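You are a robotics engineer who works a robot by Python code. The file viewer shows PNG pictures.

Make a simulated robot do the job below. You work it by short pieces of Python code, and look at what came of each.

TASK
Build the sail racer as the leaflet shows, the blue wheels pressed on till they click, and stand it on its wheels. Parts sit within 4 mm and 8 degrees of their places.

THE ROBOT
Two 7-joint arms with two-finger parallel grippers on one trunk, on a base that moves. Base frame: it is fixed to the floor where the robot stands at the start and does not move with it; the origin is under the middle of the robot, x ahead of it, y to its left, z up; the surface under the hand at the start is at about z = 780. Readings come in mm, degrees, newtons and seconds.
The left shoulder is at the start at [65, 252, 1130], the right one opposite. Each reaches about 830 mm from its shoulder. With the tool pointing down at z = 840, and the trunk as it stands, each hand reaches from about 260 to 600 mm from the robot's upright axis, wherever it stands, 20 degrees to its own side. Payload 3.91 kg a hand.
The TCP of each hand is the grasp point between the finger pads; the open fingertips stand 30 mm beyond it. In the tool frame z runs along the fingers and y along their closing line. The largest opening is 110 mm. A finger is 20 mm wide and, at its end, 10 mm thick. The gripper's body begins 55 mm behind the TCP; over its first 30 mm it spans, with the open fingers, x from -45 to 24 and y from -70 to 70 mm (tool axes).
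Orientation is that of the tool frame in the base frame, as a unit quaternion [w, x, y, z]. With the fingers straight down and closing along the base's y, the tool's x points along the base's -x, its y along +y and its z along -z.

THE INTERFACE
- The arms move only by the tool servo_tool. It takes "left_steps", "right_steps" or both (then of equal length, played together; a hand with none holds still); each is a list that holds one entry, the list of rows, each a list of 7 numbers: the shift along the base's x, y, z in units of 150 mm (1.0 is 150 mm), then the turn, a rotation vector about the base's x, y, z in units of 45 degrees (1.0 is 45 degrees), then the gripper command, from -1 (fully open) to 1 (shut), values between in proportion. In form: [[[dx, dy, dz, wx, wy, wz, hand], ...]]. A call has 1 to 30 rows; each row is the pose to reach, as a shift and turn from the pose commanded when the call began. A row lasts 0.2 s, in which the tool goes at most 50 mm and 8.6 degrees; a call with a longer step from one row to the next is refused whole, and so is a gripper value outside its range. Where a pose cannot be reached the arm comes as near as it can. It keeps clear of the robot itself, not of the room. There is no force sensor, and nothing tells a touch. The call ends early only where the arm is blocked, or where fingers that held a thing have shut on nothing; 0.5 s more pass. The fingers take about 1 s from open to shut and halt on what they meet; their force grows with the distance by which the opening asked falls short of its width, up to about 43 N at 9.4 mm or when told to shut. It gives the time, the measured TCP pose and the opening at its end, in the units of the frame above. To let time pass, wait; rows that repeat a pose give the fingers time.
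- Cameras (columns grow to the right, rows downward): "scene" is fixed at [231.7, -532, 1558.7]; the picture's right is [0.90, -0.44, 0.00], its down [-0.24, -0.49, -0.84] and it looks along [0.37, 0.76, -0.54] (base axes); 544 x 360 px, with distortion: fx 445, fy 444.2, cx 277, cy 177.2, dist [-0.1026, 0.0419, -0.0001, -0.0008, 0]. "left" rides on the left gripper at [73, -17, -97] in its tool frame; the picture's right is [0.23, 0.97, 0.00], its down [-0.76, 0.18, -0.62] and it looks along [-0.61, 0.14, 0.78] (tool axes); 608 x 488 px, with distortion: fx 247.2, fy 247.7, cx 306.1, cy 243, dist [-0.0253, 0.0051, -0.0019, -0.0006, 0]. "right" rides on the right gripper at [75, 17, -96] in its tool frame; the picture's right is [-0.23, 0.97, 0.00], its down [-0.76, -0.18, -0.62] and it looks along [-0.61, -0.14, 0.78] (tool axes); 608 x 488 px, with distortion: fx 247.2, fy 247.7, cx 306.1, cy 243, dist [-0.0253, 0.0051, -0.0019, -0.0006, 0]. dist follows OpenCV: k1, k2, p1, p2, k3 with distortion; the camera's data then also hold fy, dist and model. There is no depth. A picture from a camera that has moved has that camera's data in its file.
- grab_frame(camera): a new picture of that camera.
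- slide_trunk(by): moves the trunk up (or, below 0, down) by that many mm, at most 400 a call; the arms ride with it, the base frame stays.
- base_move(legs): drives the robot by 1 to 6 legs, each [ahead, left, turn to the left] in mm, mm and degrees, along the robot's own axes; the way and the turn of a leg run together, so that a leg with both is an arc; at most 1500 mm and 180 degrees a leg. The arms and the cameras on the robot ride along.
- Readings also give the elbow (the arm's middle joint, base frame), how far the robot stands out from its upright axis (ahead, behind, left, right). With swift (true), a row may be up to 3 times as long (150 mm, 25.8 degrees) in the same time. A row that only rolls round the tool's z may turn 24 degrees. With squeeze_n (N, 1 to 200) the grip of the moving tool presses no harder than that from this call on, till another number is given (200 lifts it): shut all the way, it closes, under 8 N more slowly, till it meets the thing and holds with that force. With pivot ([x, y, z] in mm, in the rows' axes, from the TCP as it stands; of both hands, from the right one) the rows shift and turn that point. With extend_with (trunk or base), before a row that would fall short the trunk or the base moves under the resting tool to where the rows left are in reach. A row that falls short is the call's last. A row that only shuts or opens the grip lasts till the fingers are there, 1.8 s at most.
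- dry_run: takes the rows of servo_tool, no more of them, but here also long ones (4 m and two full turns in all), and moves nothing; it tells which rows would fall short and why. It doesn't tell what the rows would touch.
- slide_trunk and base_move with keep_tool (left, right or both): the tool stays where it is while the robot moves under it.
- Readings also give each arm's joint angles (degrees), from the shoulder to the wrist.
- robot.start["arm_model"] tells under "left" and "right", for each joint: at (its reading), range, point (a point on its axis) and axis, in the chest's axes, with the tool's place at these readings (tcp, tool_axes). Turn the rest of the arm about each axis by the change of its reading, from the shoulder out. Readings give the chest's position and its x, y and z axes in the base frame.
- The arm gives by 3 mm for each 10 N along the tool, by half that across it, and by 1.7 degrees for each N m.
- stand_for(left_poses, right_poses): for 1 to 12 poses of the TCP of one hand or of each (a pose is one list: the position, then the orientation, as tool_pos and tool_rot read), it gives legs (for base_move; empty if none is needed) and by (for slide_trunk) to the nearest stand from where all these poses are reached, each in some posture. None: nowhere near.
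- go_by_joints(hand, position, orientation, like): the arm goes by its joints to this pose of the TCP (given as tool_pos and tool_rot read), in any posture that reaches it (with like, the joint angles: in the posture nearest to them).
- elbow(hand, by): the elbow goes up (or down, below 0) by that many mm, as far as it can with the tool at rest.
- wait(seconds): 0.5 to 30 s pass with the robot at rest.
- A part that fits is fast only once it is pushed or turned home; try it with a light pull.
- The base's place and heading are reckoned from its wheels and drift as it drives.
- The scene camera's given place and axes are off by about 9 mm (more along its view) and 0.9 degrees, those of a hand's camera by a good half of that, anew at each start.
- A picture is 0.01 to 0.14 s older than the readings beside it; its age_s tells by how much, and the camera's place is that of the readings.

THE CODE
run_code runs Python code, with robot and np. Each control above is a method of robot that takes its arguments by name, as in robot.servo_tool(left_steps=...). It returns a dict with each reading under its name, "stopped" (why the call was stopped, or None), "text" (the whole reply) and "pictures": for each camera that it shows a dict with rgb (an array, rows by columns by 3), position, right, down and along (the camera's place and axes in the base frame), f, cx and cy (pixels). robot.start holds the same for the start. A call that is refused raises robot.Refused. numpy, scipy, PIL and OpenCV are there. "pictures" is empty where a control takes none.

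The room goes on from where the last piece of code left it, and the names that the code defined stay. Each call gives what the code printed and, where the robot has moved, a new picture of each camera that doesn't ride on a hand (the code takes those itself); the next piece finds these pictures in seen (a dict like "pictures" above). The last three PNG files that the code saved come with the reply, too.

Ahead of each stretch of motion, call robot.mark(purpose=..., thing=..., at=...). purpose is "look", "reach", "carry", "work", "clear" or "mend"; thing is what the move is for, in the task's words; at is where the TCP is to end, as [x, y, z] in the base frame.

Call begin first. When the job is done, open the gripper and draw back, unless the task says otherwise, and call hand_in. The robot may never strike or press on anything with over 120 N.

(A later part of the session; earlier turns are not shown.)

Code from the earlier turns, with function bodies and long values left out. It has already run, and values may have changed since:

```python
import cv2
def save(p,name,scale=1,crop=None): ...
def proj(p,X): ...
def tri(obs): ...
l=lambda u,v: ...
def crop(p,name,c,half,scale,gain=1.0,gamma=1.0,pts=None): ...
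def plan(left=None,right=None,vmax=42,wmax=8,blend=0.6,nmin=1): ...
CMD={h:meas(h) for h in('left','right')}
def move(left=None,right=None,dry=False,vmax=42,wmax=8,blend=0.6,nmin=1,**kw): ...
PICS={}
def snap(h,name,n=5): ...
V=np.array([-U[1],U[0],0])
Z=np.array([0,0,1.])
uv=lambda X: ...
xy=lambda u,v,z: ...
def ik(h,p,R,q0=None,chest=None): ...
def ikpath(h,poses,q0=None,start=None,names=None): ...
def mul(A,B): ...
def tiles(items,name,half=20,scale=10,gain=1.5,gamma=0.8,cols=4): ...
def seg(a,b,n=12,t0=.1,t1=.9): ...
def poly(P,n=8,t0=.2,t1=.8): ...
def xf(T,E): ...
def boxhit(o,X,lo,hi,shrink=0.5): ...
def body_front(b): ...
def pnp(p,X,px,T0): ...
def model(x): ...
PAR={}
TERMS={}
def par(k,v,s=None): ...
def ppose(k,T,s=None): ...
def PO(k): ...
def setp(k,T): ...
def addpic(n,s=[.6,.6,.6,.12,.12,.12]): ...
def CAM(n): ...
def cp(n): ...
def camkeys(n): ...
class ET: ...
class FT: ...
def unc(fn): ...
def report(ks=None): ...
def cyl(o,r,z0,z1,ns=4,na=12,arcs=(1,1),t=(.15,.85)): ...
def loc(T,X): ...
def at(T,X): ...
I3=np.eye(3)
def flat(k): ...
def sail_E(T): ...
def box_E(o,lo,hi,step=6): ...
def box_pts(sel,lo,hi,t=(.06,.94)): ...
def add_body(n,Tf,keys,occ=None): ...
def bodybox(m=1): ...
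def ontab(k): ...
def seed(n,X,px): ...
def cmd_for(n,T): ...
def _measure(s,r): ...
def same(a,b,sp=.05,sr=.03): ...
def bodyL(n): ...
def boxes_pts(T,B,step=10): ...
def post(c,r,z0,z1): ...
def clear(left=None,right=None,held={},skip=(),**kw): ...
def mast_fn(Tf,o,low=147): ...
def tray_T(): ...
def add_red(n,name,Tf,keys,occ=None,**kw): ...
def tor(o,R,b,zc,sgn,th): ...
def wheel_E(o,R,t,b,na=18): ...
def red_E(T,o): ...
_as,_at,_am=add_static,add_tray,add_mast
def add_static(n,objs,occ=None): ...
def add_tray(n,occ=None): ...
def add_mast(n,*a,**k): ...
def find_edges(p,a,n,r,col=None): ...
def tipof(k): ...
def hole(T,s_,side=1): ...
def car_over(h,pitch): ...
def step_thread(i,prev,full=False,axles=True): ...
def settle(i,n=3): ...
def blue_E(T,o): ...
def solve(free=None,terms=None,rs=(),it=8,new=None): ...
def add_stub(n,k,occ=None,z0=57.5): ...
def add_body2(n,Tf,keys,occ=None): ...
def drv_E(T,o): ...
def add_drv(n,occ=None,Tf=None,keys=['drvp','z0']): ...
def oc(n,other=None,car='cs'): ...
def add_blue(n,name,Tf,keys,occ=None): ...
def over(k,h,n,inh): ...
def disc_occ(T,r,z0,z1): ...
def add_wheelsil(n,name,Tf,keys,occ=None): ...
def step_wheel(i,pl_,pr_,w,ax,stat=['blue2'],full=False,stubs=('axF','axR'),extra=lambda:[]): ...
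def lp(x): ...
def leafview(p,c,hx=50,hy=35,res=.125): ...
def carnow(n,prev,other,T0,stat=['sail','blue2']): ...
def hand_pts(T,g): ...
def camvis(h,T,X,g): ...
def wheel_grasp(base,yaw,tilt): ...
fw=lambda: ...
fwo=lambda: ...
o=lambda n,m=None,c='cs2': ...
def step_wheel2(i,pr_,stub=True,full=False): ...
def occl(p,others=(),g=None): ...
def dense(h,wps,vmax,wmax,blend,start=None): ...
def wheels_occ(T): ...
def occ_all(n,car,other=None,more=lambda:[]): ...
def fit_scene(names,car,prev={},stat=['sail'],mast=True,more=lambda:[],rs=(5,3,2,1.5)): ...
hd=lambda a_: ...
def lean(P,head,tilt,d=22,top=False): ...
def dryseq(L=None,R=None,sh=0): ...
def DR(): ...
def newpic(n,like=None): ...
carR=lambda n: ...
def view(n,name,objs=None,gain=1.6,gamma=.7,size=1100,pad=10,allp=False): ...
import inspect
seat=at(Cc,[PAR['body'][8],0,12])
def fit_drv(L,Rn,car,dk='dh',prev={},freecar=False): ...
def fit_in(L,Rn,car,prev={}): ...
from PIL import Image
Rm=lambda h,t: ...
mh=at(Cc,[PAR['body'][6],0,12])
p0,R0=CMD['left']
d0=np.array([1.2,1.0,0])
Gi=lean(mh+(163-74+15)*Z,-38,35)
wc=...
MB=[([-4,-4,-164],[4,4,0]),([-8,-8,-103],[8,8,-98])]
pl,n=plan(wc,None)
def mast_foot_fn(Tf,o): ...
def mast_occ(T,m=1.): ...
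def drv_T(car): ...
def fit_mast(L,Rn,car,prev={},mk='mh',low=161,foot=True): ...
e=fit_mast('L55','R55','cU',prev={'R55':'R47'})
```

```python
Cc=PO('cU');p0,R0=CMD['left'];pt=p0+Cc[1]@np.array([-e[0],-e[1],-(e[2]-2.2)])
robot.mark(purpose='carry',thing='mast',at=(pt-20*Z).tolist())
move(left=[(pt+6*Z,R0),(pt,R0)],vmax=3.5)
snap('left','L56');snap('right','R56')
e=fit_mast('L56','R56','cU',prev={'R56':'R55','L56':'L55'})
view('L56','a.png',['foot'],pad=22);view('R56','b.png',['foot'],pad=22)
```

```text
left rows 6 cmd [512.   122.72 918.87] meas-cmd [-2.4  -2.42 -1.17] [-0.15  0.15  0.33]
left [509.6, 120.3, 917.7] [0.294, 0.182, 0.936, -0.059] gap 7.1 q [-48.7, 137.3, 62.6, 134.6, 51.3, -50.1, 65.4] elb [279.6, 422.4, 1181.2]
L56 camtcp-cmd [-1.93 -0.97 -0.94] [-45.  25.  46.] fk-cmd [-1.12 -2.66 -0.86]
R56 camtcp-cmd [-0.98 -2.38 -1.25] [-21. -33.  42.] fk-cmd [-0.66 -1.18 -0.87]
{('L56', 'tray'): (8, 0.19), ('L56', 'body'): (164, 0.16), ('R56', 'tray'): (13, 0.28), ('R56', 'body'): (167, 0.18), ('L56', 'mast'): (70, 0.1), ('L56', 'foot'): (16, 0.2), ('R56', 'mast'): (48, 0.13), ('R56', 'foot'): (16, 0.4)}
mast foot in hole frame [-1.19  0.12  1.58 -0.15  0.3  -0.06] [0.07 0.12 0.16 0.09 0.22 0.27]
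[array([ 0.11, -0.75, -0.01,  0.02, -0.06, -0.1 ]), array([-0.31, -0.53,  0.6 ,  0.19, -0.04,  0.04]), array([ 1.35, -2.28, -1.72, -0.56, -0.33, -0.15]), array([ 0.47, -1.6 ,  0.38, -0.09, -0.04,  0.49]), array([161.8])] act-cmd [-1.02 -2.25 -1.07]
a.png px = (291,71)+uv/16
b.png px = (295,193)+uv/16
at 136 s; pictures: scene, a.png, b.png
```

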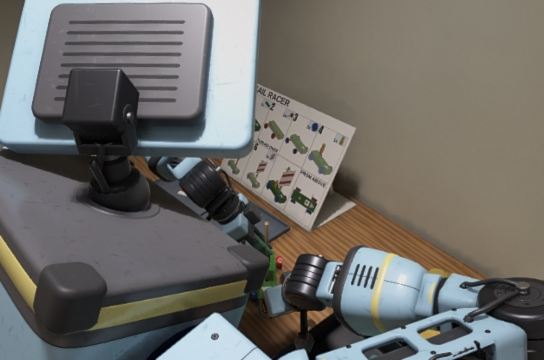

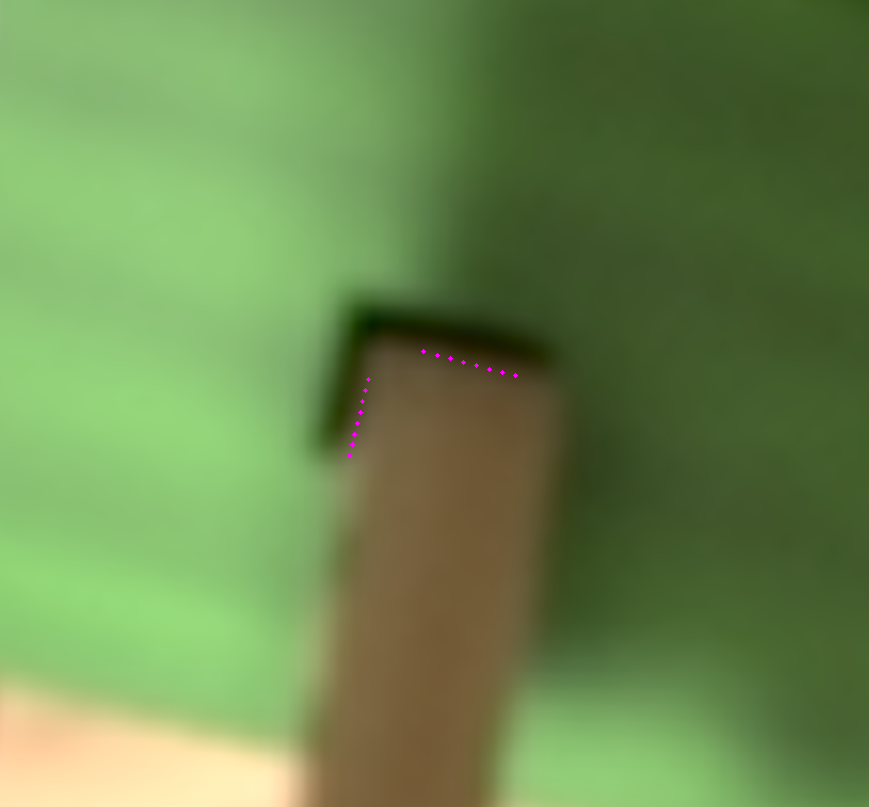

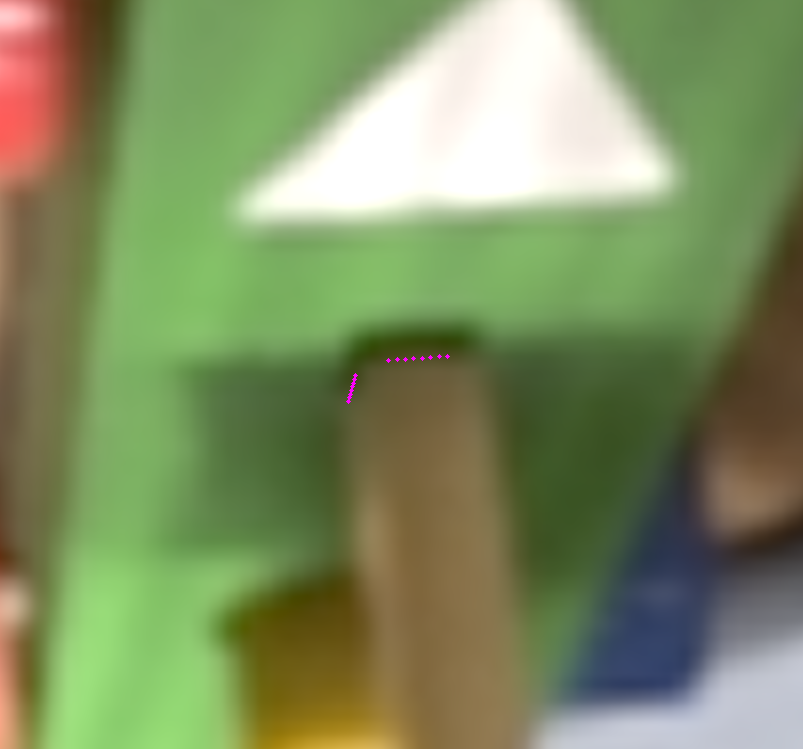

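```python
Cc=PO('cU');p0,R0=CMD['left'];pt=p0+Cc[1]@np.array([1.1,-.05,0])
robot.mark(purpose='carry',thing='mast',at=(pt-20*Z).tolist())
move(left=[(pt-.4*Z,R0),(pt-6*Z,R0)],vmax=1.5)
def fit_in2(L,Rn,car,prev={},mk='mh'):
    snap('left',L);snap('right',Rn)
    for n in(L,Rn):newpic(n,prev.get(n))
    Tf=lambda:mul(PO('t_'+L),PO(mk));more=lambda:mast_occ(Tf(),1.6)+disc_occ(drv_T(car),10.5,9,46)
    ks=[];ts=['t_'+L,'t_'+Rn]
    for n,ot in((L,Rn),(Rn,L)):
        o1,o2=occ_all(n,car,ot,more);ks+=add_tray(n,o1)+add_body2(n,lambda:PO(car),[car],o2)
    solve(ts+[car],rs=(5,3,2,1.5),new=ks)
    k='m_'+L;ppose(k,PO(mk),[3,3,3,2,2,2]);k2=add_mast(L,occ_all(L,car,Rn)[0],lambda:mul(PO('t_'+L),PO(k)),[k],138);solve([k],rs=(3,2,1.5),new=k2);report(ks+k2)
    print('foot',loc(PO(car),at(Tf(),[0,0,-PAR['mlen'][0]]))-[PAR['body'][6],0,PAR['body'][2]/2],[PAR[k] for k in ts+[car]],'act-cmd',PO('t_'+L)[0]-PICS[L]['cmd']['left'][0],'collar slip',loc(PO(mk),at(PO(k),[0,0,-100]))+[0,0,100])
    for n,f in((L,'a.png'),(Rn,'b.png')):
        E=mast_foot_fn(Tf,CAM(n)[0])()[:,:3];a=proj(cp(n),E);crop(PICS[n],f,a.mean(0)+[0,15],(35,40),12,1.6,.7,a)
ppose('cV',PO('cU'),[3,3,.1,.1,.1,2])
fit_in2('L57','R57','cV',{'R57':'R56','L57':'L56'})
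```

```text
left rows 7 cmd [511.54 121.71 912.87] meas-cmd [-2.84 -2.01  0.03] [-0.24  0.06  0.2 ]
left [508.7, 119.7, 912.9] [0.295, 0.183, 0.936, -0.06] gap 7.1 q [-49.5, 137.4, 62.2, 134.6, 49.9, -50.1, 66.0] elb [283.4, 420.3, 1176.2]
L57 camtcp-cmd [-1.94 -0.6   0.44] [-45.  11.  34.] fk-cmd [-1.93 -1.88 -0.65]
R57 camtcp-cmd [-1.09 -2.37 -1.25] [-21. -33.  42.] fk-cmd [-0.76 -1.28 -0.83]
{('L57', 'tray'): (8, 0.1), ('L57', 'body'): (160, 0.17), ('R57', 'tray'): (13, 0.23), ('R57', 'body'): (157, 0.16), ('L57', 'mast'): (54, 0.08)}
foot [-0.47 -0.23 -3.9 ] [array([ 0.14,  0.08, -0.77,  0.03, -0.  , -0.03]), array([ 0.03, -0.05,  0.67,  0.16, -0.02,  0.  ]), array([ 0.09,  0.62,  0.02, -0.03, -0.01, -0.25])] act-cmd [-1.23 -1.03 -0.54] collar slip [-1.01 -0.16  0.79]
a.png px = (282,70)+uv/12
b.png px = (284,186)+uv/12
at 138 s; pictures: scene, a.png, b.png
```

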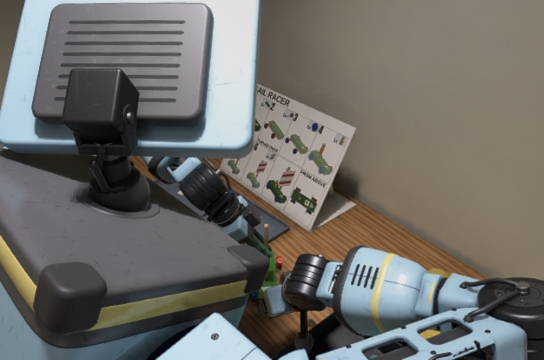

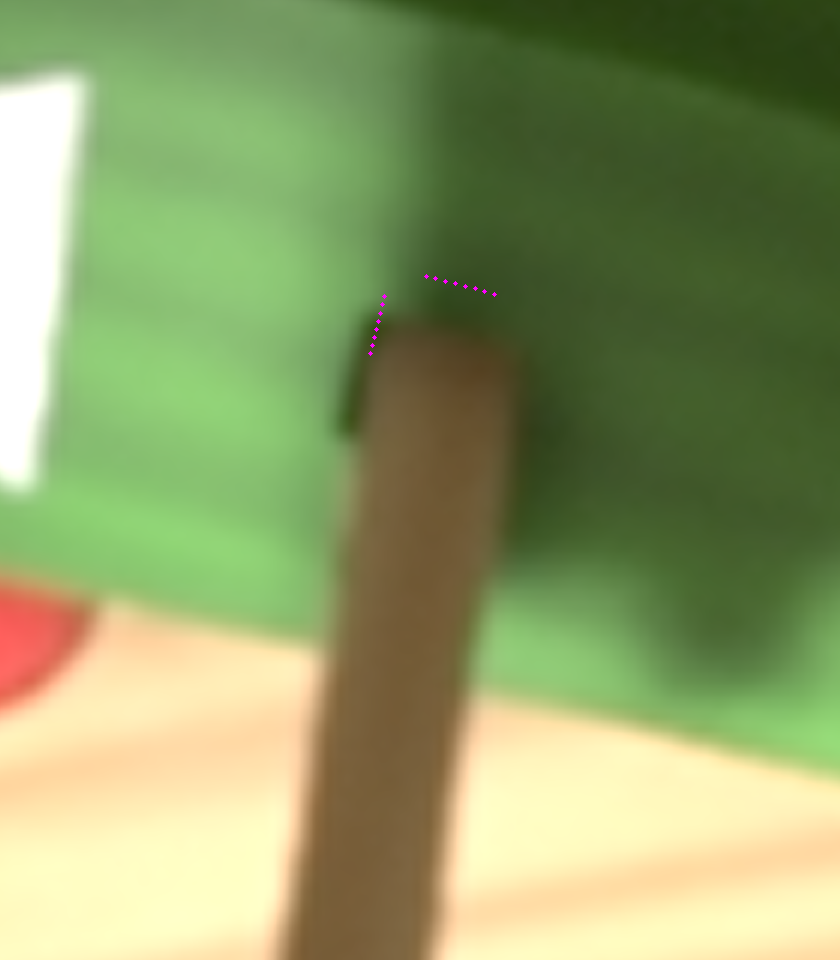

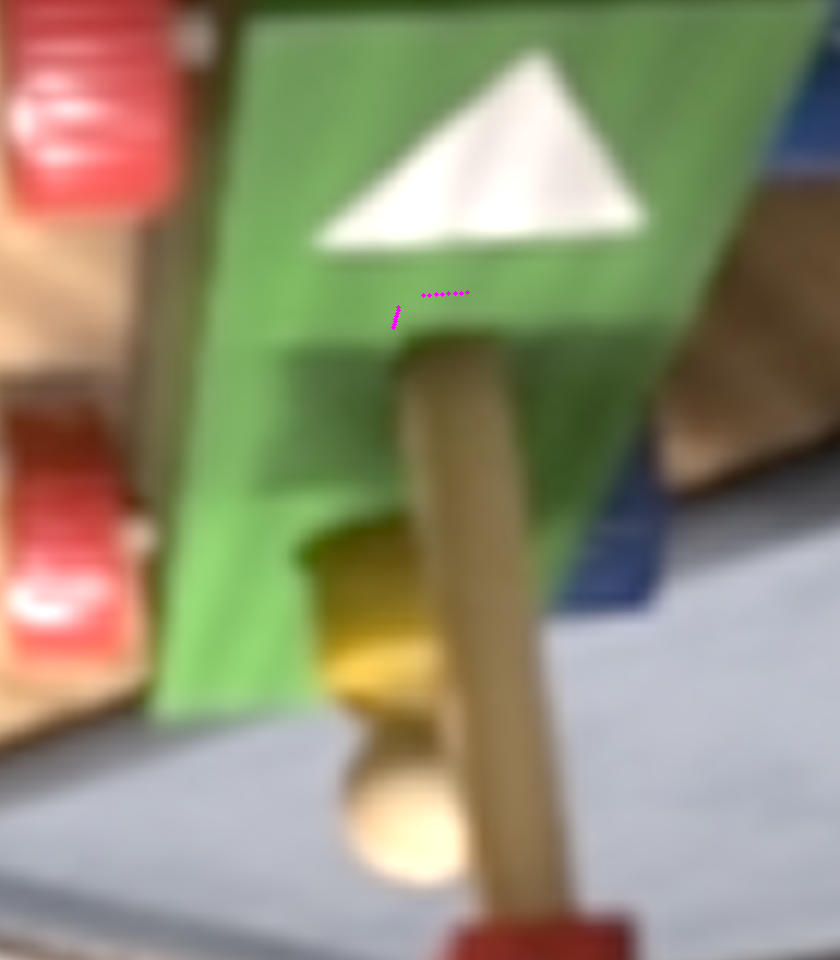

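```python
Cc=PO('cV');p0,R0=CMD['left'];pt=p0+Cc[1]@np.array([.3,.3,0])-16*Z
robot.mark(purpose='work',thing='mast',at=pt.tolist())
move(left=[(pt,R0)],vmax=3)
ppose('cW',PO('cV'),[3,3,.1,.1,.1,2])
fit_in2('L58','R58','cW',{'R58':'R57','L58':'L57'})
```

```text
left rows 7 cmd [511.7  121.32 896.87] meas-cmd [-3.1  -0.92  3.43] [-0.16 -0.07  0.24]
left [508.6, 120.4, 900.3] [0.296, 0.183, 0.936, -0.059] gap 7.1 q [-51.5, 137.7, 61.5, 134.0, 46.9, -49.8, 67.1] elb [291.4, 421.2, 1167.9]
L58 camtcp-cmd [-2.32 -1.13  2.51] [-36. -10.  45.] fk-cmd [-2.14 -1.54  2.45]
R58 camtcp-cmd [-1.38 -2.46 -1.11] [-20. -36.  42.] fk-cmd [-0.22 -1.15 -0.66]
{('L58', 'tray'): (8, 0.13), ('L58', 'body'): (161, 0.16), ('R58', 'tray'): (15, 0.2), ('R58', 'body'): (160, 0.16), ('L58', 'mast'): (54, 0.09)}
foot [ -0.42  -0.02 -16.52] [array([ 0.24,  0.03, -0.18, -0.05,  0.02, -0.03]), array([-0.11,  0.01,  0.9 ,  0.17, -0.03,  0.02]), array([-0.03,  0.05, -0.01,  0.02, -0.03,  0.09])] act-cmd [-1.44 -0.8   2.79] collar slip [-1.14 -0.17  0.76]
a.png px = (282,70)+uv/12
b.png px = (282,176)+uv/12
at 139 s; pictures: scene, a.png, b.png
```

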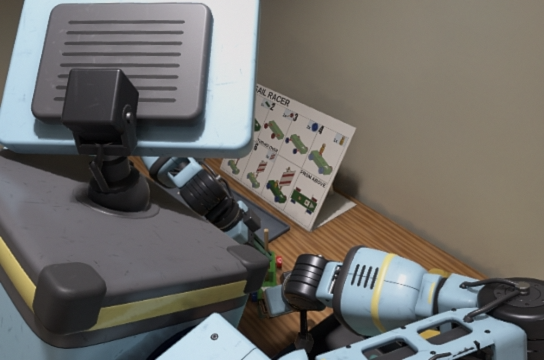

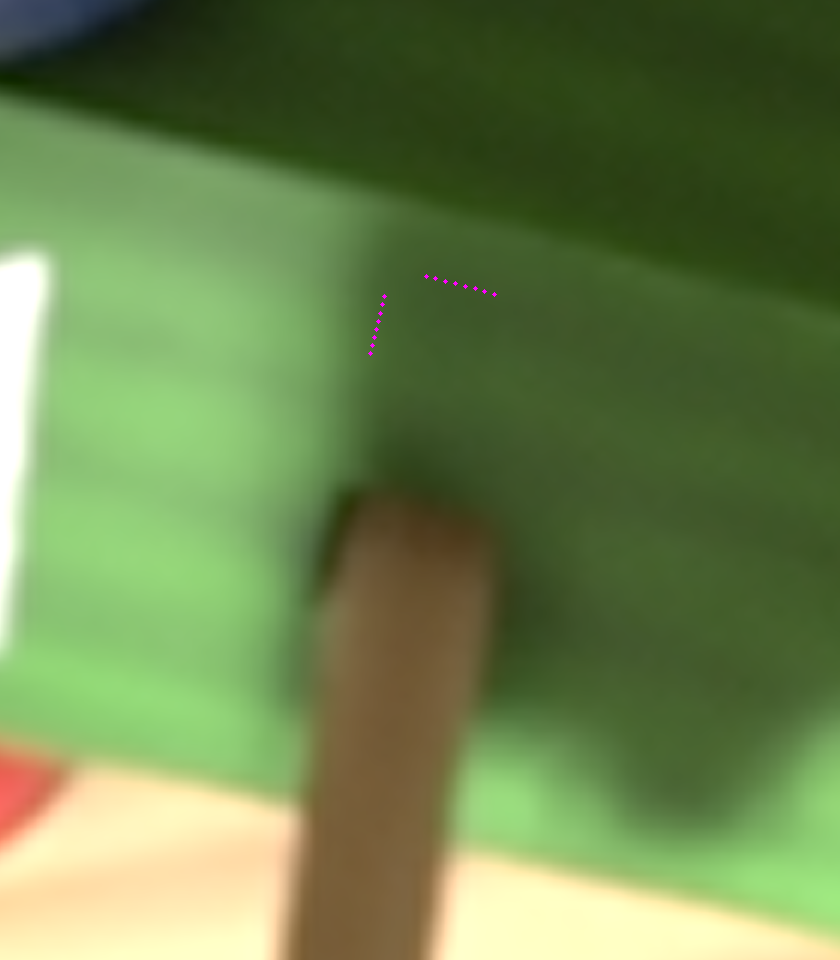

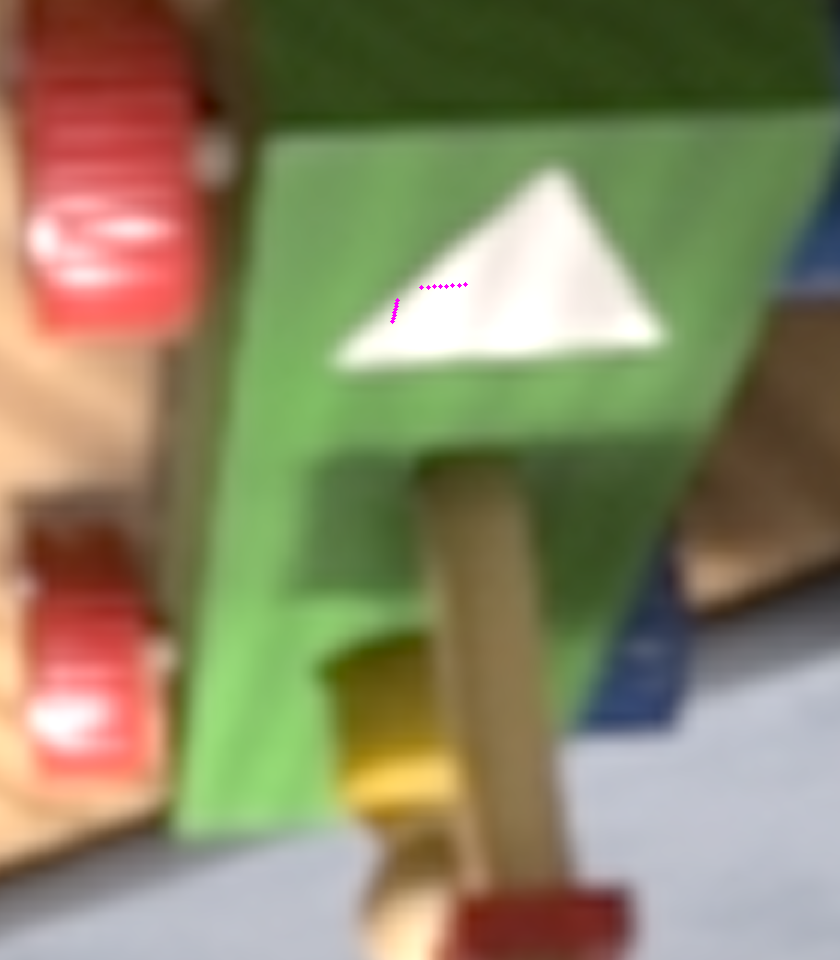

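```python
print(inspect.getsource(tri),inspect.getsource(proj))
# leaflet plane from points seen in two pictures
A=[tri([(cp('L55'),l(892,376)),(cp('L53'),l(78,341)),(cp('L49'),l(826,470))]),
   tri([(cp('L55'),l(1100,586)),(cp('L53'),l(208,514)),(cp('L49'),l(1070,709))]),
   tri([(cp('L55'),l(1109,366)),(cp('L53'),l(213,376)),(cp('L49'),l(1055,465))]),
   tri([(cp('L55'),l(911,578)),(cp('L53'),l(93,492))])]
print(A)
```

```text
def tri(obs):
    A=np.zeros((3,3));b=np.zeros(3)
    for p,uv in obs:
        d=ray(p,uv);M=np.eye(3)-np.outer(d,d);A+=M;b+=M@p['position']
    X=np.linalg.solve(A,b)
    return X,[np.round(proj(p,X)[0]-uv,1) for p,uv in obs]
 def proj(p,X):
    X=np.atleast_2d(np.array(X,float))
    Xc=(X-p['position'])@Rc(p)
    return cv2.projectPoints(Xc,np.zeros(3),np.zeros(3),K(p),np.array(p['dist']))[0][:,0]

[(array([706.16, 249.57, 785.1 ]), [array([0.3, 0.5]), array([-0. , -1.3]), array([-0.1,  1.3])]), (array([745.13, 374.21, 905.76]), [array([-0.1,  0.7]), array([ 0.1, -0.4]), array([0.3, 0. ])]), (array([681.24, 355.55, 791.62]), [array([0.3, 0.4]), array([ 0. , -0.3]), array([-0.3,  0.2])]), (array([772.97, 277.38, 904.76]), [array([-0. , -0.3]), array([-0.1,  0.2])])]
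at 139 s; pictures: none, as the robot has not moved
```

```python
Pq=np.array([a[0] for a in A]);cq=Pq.mean(0);nq=np.linalg.svd(Pq-cq)[2][2];nq*=np.sign(nq[2]);e1=np.cross(Z,nq);e1/=np.linalg.norm(e1);e1*=-np.sign(e1@V);e2=np.cross(nq,e1);e2*=-np.sign(e2[2]);print(nq,e1,e2,(Pq-cq)@nq)
def rect(n,x0,x1,y0,y1,s,f):
    xs,ys=np.meshgrid(np.arange(x0,x1,1/s),np.arange(y0,y1,1/s));X=Pq[1]+xs[...,None]*e1+ys[...,None]*e2
    a=proj(cp(n),X.reshape(-1,3)).reshape(*xs.shape,2).astype(np.float32)
    im=cv2.remap(PICS[n]['rgb'].astype(np.float32),a[...,0],a[...,1],cv2.INTER_CUBIC);im=np.clip((im-40)*1.6,0,255).astype(np.uint8);Image.fromarray(im).save(f)
rect('L47',-200,-100,20,120,10,'a.png');rect('L54',-300,-200,0,120,9,'b.png')
```

```text
[-0.83 -0.23  0.51] [ 0.27 -0.96  0.  ] [-0.49 -0.14 -0.86] [ 0.41  0.46 -0.43 -0.44]
at 139 s; pictures: a.png, b.png
```

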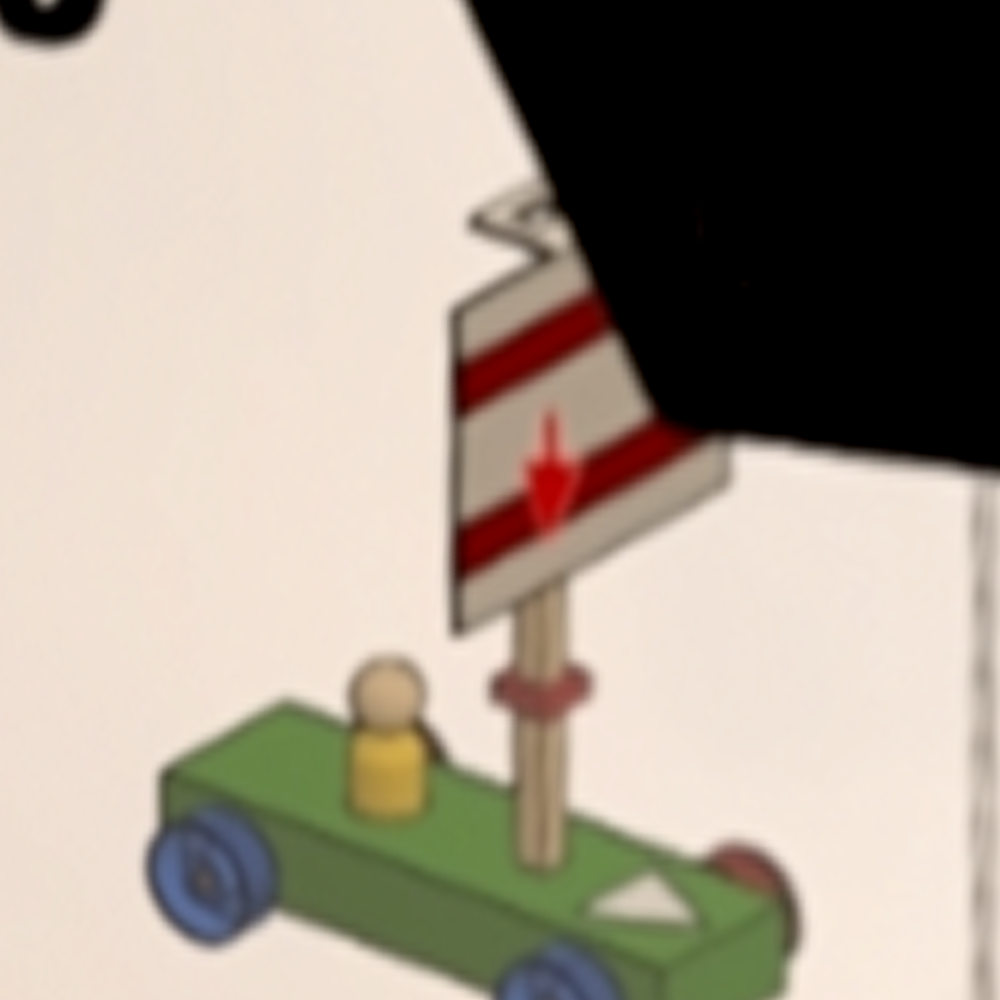

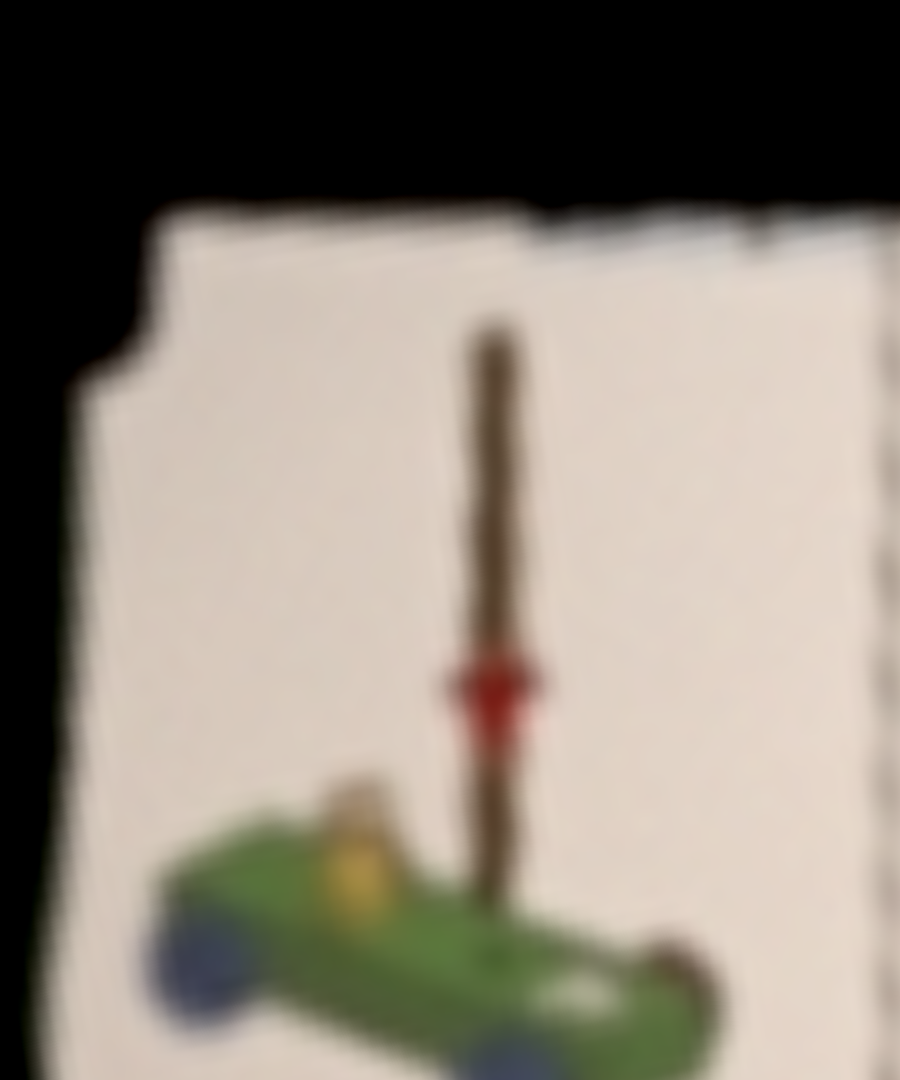

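```python
Cc=PO('cW');p0,R0=CMD['left'];pN=p0+3.3*Z
robot.mark(purpose='work',thing='mast',at=pN.tolist())
move(left=[(p0-2.5*Z,R0,None,2),(pN+2.5*Z,R0,None,3)],vmax=3,blend=0.01)
ppose('cX',PO('cW'),[3,3,3,3,3,2])
fit_in2('L59','R59','cX',{'R59':'R58','L59':'L58'})
```

```text
left rows 7 cmd [511.7  121.32 902.67] meas-cmd [-2.3  -2.72 -0.37] [-0.28  0.07  0.3 ]
left [509.4, 118.6, 902.3] [0.295, 0.182, 0.936, -0.06] gap 7.1 q [-50.9, 137.8, 61.5, 134.1, 47.7, -49.8, 67.0] elb [288.1, 421.8, 1170.9]
L59 camtcp-cmd [-2.37 -0.86 -0.04] [-38.  14.  45.] fk-cmd [-1.99 -1.9  -0.9 ]
R59 camtcp-cmd [-0.99 -2.36 -1.02] [-20. -35.  43.] fk-cmd [-0.3  -1.13 -0.29]
{('L59', 'tray'): (8, 0.11), ('L59', 'body'): (161, 0.17), ('R59', 'tray'): (15, 0.24), ('R59', 'body'): (163, 0.13), ('L59', 'mast'): (54, 0.09)}
foot [ -0.25  -0.23 -14.34] [array([ 0.31,  0.25, -0.33, -0.  , -0.03, -0.04]), array([-0.14, -0.17,  0.82,  0.17, -0.03,  0.03]), array([ 0.43, -0.51,  0.25, -0.08, -0.08,  0.07])] act-cmd [-1.   -1.35 -0.54] collar slip [-1.07 -0.17  0.79]
a.png px = (282,70)+uv/12
b.png px = (282,178)+uv/12
at 141 s; pictures: scene, a.png, b.png
```

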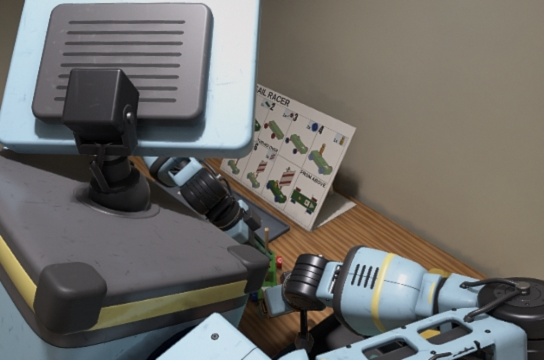

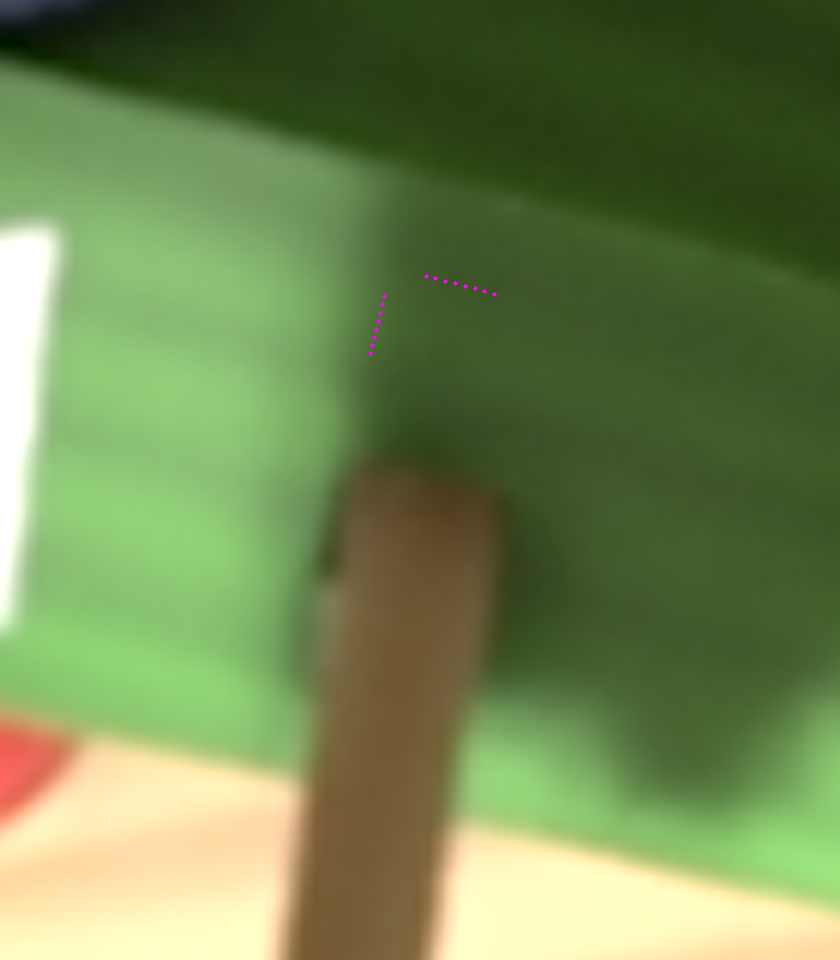

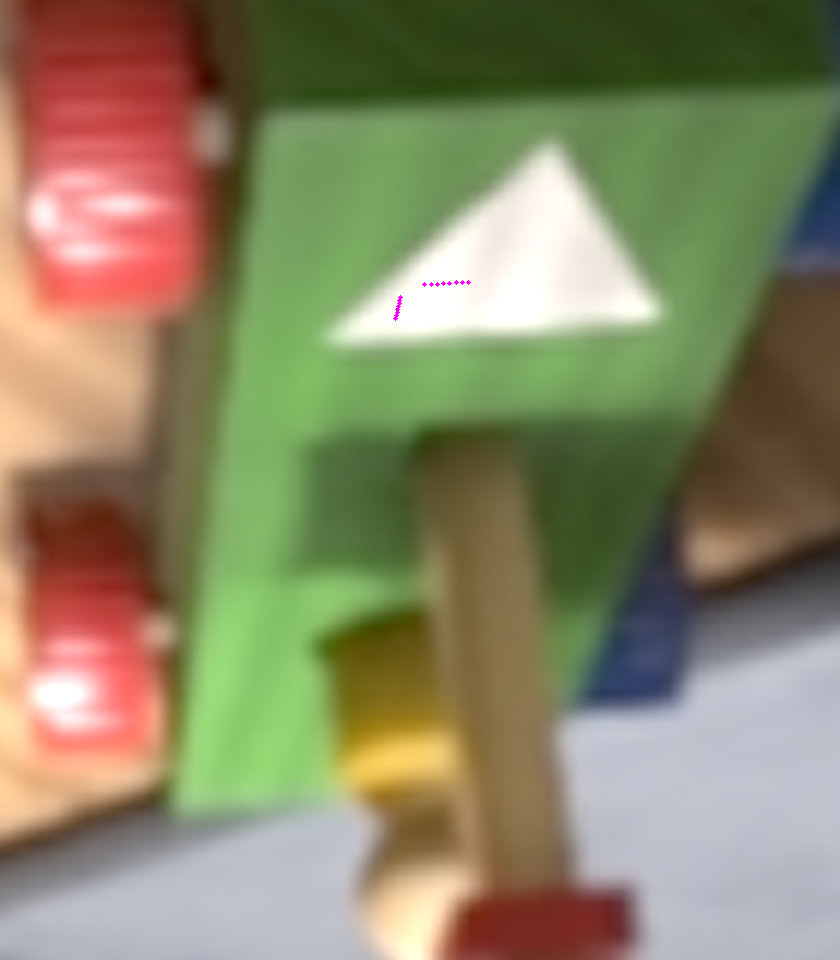

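```python
Cc=PO('cX');p0,R0=CMD['left'];pt=p0+Cc[1]@np.array([1.7,.25,0])
robot.mark(purpose='work',thing='mast',at=(pt-2.7*Z).tolist())
move(left=[(pt-.6*Z,R0),(pt-2.7*Z,R0)],vmax=1.5)
ppose('cY',PO('cX'),[3,3,.3,.2,.2,2])
fit_in2('L60','R60','cY',{'R60':'R59','L60':'L59'})
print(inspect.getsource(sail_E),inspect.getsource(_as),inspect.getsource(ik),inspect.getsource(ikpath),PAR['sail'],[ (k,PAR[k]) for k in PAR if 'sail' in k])
```

```text
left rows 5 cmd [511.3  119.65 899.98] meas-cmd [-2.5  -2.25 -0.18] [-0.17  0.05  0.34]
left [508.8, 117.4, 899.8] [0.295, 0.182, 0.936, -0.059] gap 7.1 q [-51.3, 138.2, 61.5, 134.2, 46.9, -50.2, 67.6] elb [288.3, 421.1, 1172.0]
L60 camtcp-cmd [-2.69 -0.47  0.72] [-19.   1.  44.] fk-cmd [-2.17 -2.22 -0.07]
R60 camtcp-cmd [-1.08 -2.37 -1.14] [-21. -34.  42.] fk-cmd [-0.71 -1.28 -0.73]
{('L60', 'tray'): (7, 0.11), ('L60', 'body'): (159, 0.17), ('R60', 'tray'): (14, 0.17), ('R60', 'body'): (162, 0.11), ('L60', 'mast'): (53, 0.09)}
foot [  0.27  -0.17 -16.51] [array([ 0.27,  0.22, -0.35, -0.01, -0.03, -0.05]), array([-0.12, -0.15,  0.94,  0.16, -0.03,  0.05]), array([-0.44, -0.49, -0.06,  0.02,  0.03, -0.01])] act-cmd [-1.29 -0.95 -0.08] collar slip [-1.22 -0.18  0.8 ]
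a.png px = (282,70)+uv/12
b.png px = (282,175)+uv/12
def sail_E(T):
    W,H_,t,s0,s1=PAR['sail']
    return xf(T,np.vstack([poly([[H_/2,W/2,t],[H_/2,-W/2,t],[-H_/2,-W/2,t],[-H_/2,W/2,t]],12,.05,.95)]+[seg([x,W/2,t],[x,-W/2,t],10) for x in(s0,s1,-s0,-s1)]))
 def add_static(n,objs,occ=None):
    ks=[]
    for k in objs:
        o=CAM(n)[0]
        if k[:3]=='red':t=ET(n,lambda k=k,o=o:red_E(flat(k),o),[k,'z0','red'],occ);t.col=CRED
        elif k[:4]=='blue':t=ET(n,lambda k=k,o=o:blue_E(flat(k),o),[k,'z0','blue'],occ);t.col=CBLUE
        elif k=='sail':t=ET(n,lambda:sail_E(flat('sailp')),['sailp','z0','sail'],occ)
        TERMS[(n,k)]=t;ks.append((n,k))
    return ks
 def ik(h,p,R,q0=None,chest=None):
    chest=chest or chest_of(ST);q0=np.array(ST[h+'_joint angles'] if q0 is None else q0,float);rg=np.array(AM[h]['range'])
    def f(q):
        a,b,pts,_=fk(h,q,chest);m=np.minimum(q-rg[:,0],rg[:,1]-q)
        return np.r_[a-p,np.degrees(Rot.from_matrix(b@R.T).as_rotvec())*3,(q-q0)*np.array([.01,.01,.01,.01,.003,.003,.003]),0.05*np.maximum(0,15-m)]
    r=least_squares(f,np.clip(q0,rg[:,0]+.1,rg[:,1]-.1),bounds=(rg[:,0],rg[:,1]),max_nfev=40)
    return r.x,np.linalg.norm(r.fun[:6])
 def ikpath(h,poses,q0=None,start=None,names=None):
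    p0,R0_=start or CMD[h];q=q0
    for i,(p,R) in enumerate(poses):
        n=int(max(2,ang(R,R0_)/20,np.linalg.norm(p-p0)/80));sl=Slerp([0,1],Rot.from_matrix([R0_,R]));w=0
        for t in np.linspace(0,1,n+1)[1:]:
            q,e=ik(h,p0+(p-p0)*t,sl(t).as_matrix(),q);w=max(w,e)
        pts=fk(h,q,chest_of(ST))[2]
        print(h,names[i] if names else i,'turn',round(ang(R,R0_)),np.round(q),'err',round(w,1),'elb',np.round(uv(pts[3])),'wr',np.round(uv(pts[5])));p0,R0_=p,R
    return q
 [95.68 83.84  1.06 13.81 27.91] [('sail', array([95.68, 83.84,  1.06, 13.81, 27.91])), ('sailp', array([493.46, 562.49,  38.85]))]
at 142 s; pictures: scene, a.png, b.png
```

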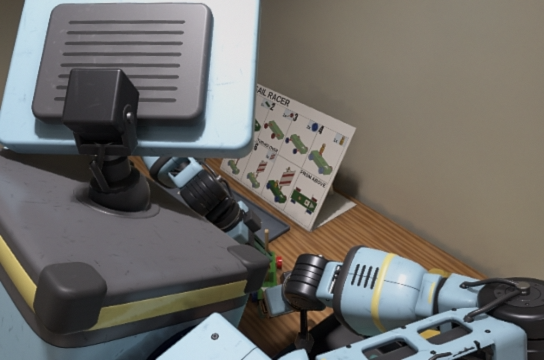

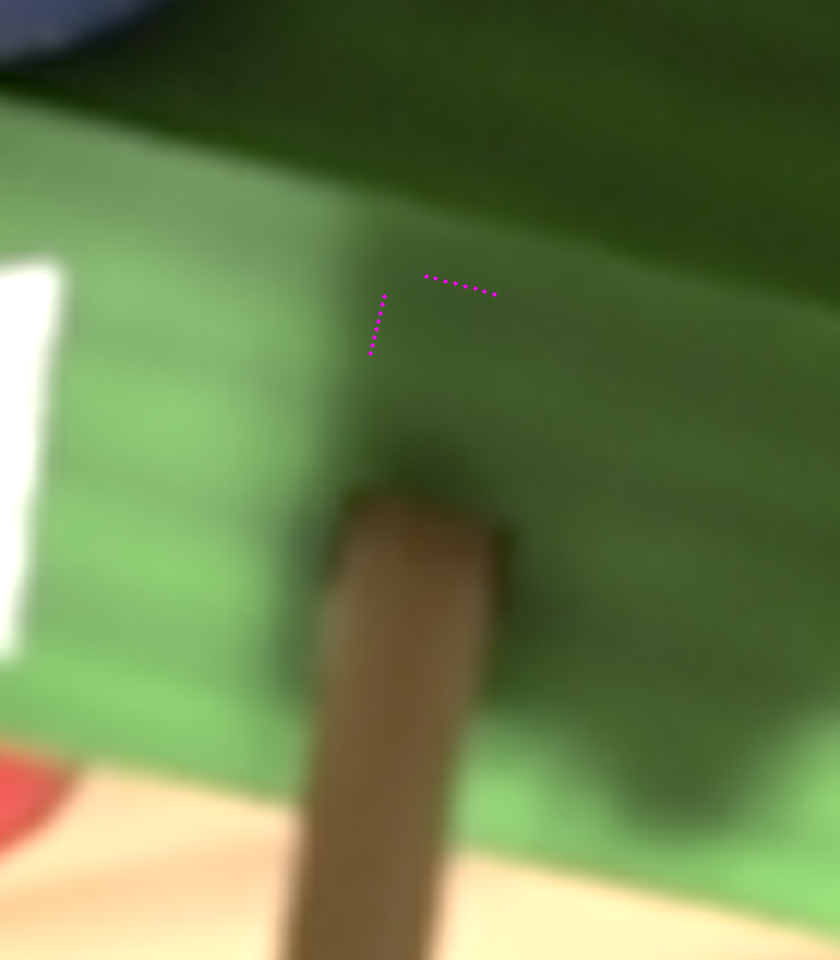

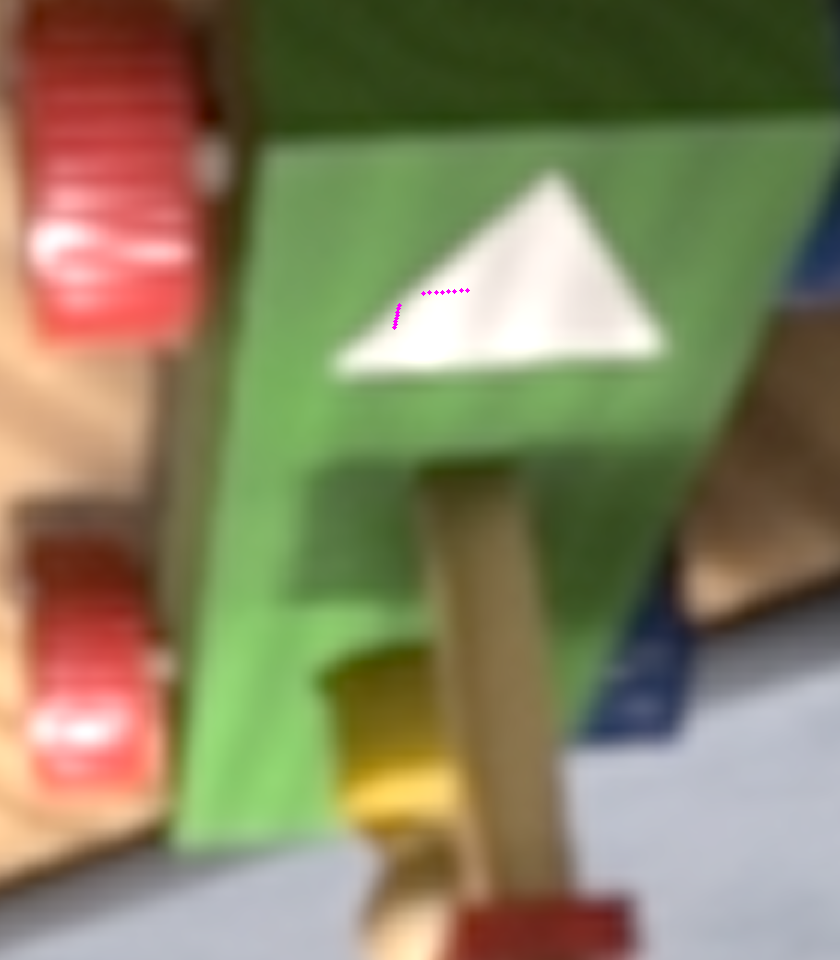

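```python
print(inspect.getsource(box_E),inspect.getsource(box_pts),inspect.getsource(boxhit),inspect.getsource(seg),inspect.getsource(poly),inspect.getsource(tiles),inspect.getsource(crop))
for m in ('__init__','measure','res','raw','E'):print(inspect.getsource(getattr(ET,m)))
S0=flat('sailp')
L_=[(round(float(np.linalg.norm(CAM(k[0])[0]-S0[0]))),k[0],int((t.w>.3).sum()),np.round(loc(S0,CAM(k[0])[0]))) for k,t in TERMS.items() if k[1]=='sail' and isinstance(t,ET) and (t.w>.3).sum()>20]
for x in sorted(L_,key=lambda x:x[0]):print(x)
```

```text
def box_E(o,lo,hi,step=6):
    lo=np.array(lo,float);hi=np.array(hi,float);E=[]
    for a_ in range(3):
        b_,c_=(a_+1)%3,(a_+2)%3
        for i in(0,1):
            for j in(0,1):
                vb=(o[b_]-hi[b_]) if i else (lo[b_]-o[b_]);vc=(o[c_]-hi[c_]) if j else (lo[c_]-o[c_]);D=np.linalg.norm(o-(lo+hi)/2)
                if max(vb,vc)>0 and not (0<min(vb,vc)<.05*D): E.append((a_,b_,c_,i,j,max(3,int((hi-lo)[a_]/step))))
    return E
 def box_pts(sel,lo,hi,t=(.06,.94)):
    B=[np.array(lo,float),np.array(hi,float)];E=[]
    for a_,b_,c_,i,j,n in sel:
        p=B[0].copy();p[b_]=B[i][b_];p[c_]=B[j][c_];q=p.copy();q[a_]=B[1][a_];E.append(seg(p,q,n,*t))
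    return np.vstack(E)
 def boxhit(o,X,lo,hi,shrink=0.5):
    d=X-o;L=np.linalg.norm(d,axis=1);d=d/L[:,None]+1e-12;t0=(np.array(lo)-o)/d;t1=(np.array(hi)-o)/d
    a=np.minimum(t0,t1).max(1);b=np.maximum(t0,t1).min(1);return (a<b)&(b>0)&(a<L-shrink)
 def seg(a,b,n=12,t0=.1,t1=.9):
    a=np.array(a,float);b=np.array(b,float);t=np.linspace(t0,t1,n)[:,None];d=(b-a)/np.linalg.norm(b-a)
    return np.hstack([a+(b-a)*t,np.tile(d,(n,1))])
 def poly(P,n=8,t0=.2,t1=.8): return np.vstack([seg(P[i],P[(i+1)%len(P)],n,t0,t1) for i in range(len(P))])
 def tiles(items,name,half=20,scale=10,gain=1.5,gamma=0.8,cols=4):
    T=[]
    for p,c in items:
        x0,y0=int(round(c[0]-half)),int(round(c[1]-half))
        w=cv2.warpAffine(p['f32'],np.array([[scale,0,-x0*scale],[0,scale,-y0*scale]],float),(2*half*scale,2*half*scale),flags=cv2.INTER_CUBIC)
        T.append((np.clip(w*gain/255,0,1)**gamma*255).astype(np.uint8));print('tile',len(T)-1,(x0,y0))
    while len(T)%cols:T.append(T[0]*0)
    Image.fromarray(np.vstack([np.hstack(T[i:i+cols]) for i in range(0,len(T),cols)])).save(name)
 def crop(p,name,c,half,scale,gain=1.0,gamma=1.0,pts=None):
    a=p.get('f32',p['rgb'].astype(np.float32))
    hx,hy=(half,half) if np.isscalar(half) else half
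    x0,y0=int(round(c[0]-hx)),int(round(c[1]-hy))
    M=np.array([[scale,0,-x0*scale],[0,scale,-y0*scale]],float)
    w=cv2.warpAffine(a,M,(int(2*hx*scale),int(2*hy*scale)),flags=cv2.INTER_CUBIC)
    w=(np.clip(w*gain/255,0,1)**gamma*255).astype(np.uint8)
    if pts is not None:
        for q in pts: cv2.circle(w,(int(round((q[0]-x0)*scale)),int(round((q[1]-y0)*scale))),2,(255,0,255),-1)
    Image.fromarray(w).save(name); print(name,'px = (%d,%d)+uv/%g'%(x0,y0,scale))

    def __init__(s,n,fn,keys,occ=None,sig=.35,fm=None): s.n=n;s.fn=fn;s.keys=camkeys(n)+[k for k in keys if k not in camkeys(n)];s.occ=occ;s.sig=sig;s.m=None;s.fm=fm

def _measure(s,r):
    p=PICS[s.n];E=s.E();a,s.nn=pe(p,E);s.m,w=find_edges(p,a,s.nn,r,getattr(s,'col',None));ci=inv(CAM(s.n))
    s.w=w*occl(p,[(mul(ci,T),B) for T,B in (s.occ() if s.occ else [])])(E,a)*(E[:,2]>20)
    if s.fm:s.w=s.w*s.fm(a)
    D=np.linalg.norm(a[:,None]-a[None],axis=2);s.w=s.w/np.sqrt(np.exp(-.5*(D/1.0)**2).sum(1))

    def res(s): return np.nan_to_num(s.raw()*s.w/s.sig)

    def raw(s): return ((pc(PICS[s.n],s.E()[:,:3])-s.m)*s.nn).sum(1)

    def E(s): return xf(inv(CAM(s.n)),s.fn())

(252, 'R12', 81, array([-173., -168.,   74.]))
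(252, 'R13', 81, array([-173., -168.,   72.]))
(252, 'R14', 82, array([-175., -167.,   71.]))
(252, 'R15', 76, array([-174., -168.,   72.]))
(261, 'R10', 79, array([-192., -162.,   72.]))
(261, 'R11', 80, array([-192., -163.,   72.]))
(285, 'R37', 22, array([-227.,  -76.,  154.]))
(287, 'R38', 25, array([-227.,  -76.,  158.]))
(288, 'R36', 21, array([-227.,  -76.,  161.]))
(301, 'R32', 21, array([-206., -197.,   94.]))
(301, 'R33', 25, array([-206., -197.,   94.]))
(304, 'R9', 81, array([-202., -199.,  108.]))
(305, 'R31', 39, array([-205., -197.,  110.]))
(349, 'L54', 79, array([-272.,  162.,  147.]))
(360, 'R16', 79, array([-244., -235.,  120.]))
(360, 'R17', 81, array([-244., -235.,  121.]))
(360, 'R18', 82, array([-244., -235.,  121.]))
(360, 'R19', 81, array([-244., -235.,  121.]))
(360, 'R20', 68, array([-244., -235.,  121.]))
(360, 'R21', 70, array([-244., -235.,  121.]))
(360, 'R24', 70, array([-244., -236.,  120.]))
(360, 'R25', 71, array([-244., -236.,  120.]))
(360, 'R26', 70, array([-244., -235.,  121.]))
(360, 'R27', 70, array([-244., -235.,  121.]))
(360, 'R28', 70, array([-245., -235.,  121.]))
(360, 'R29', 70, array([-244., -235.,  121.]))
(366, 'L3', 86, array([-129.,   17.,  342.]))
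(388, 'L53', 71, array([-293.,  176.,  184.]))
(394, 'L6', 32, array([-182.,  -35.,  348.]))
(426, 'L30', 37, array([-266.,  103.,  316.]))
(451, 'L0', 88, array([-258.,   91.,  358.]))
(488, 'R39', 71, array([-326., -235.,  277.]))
at 142 s; pictures: none, as the robot has not moved
```

```python
par('tab',np.array([25.,26.,2.5,9.5,13.5]),[2,2,.7,1,1.5])  # width,height(from back of sheet),thickness,hole,hole centre
def sail_boxes(m=0.,sheet=True):
    W,H_,t=PAR['sail'][:3];tw,th,tt,hs,hz=PAR['tab'];B=[([-H_/2-m,-W/2-m,-m],[H_/2+m,W/2+m,t+m])] if sheet else []
    for x0,x1 in((-H_/2,-H_/2+tt),(H_/2-tt,H_/2)):
        for (y0,y1,z0_,z1) in((-tw/2,-hs/2,t,th),(hs/2,tw/2,t,th),(-tw/2,tw/2,t,hz-hs/2),(-tw/2,tw/2,hz+hs/2,th)):B.append(([x0-m,y0-m,z0_-m],[x1+m,y1+m,z1+m]))
    return B
def tabs_fn(Tf,o,which=(0,1),step=1.6):
    o=loc(Tf(),o)
    def geo():
        W,H_,t=PAR['sail'][:3];tw,th,tt,hs,hz=PAR['tab'];E=[];I=[]
        for i,(x0,x1) in enumerate(((-H_/2,-H_/2+tt),(H_/2-tt,H_/2))):
            if i not in which:continue
            xn,xf_=(x0,x1) if o[0]<(x0+x1)/2 else (x1,x0)
            for s_ in(1,-1):
                x=xf_ if s_*o[1]>12.5 else xn;E.append(seg([x,s_*tw/2,t],[x,s_*tw/2,th],int(22/step),.12,.9))
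                x=xn if s_*o[1]>4.7 else xf_;E.append(seg([x,s_*hs/2,hz-hs/2],[x,s_*hs/2,hz+hs/2],5,.22,.78))
                x=xn if s_*(o[2]-13.5)>4.7 else xf_;E.append(seg([x,-hs/2,hz+s_*hs/2],[x,hs/2,hz+s_*hs/2],5,.22,.78))
            x=xf_ if o[2]>26 else xn;E.append(seg([x,-tw/2,th],[x,tw/2,th],int(22/step),.1,.9))
        return np.vstack(E)
    E=geo();k=np.ones(len(E),bool)
    for lo,hi in sail_boxes(-.03):k&=~boxhit(o,E[:,:3],lo,hi,.1)
    for j,(lo,hi) in enumerate(sail_boxes(.9,False)):
        oth=(E[:,0]>0) if j<4 else (E[:,0]<0);k&=~(oth&boxhit(o,E[:,:3],lo,hi))
    return lambda:xf(Tf(),geo()[k])
def add_tabs(n,Tf=None,keys=['sailp','z0'],occ=None,which=(0,1)):
    TERMS[(n,'tabs')]=ET(n,tabs_fn(Tf or (lambda:flat('sailp')),CAM(n)[0],which),keys+['sail','tab'],occ,sig=.4);return [(n,'tabs')]
def multi(names,f,objs,pad=8,size=560,gain=1.0,gamma=1.):
    ims=[]
    for n in names:
        view(n,'t.png',objs,gain,gamma,size,pad,True);im=Image.open('t.png');c=Image.new('RGB',(size,size*3//4));c.paste(im,(0,0));ims.append(np.array(c))
    import os;os.remove('t.png')
    Image.fromarray(np.vstack([np.hstack(ims[i:i+2]) for i in range(0,len(ims),2)])).save(f)
NS=['R12','R10','L54','R9','L53','R17'];ks=[]
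for n in NS:ks+=add_tabs(n)
print(solve(['tab'],rs=(2.5,1.5,1.2),new=ks),PAR['tab']);report(ks)
multi(NS,'a.png',['tabs'])
```

```text
{'tab': array([0.11, 0.06, 0.07, 0.12, 0.07])} [23.85 26.29  2.01  9.18 15.25]
{('R12', 'tabs'): (113, 0.13), ('R10', 'tabs'): (111, 0.14), ('L54', 'tabs'): (117, 0.3), ('R9', 'tabs'): (115, 0.14), ('L53', 'tabs'): (63, 0.54), ('R17', 'tabs'): (113, 0.28)}
t.png px = (144,168)+uv/5
t.png px = (127,177)+uv/5
t.png px = (201,171)+uv/8
t.png px = (151,149)+uv/6
t.png px = (211,157)+uv/9
t.png px = (154,159)+uv/7
at 142 s; pictures: a.png
```

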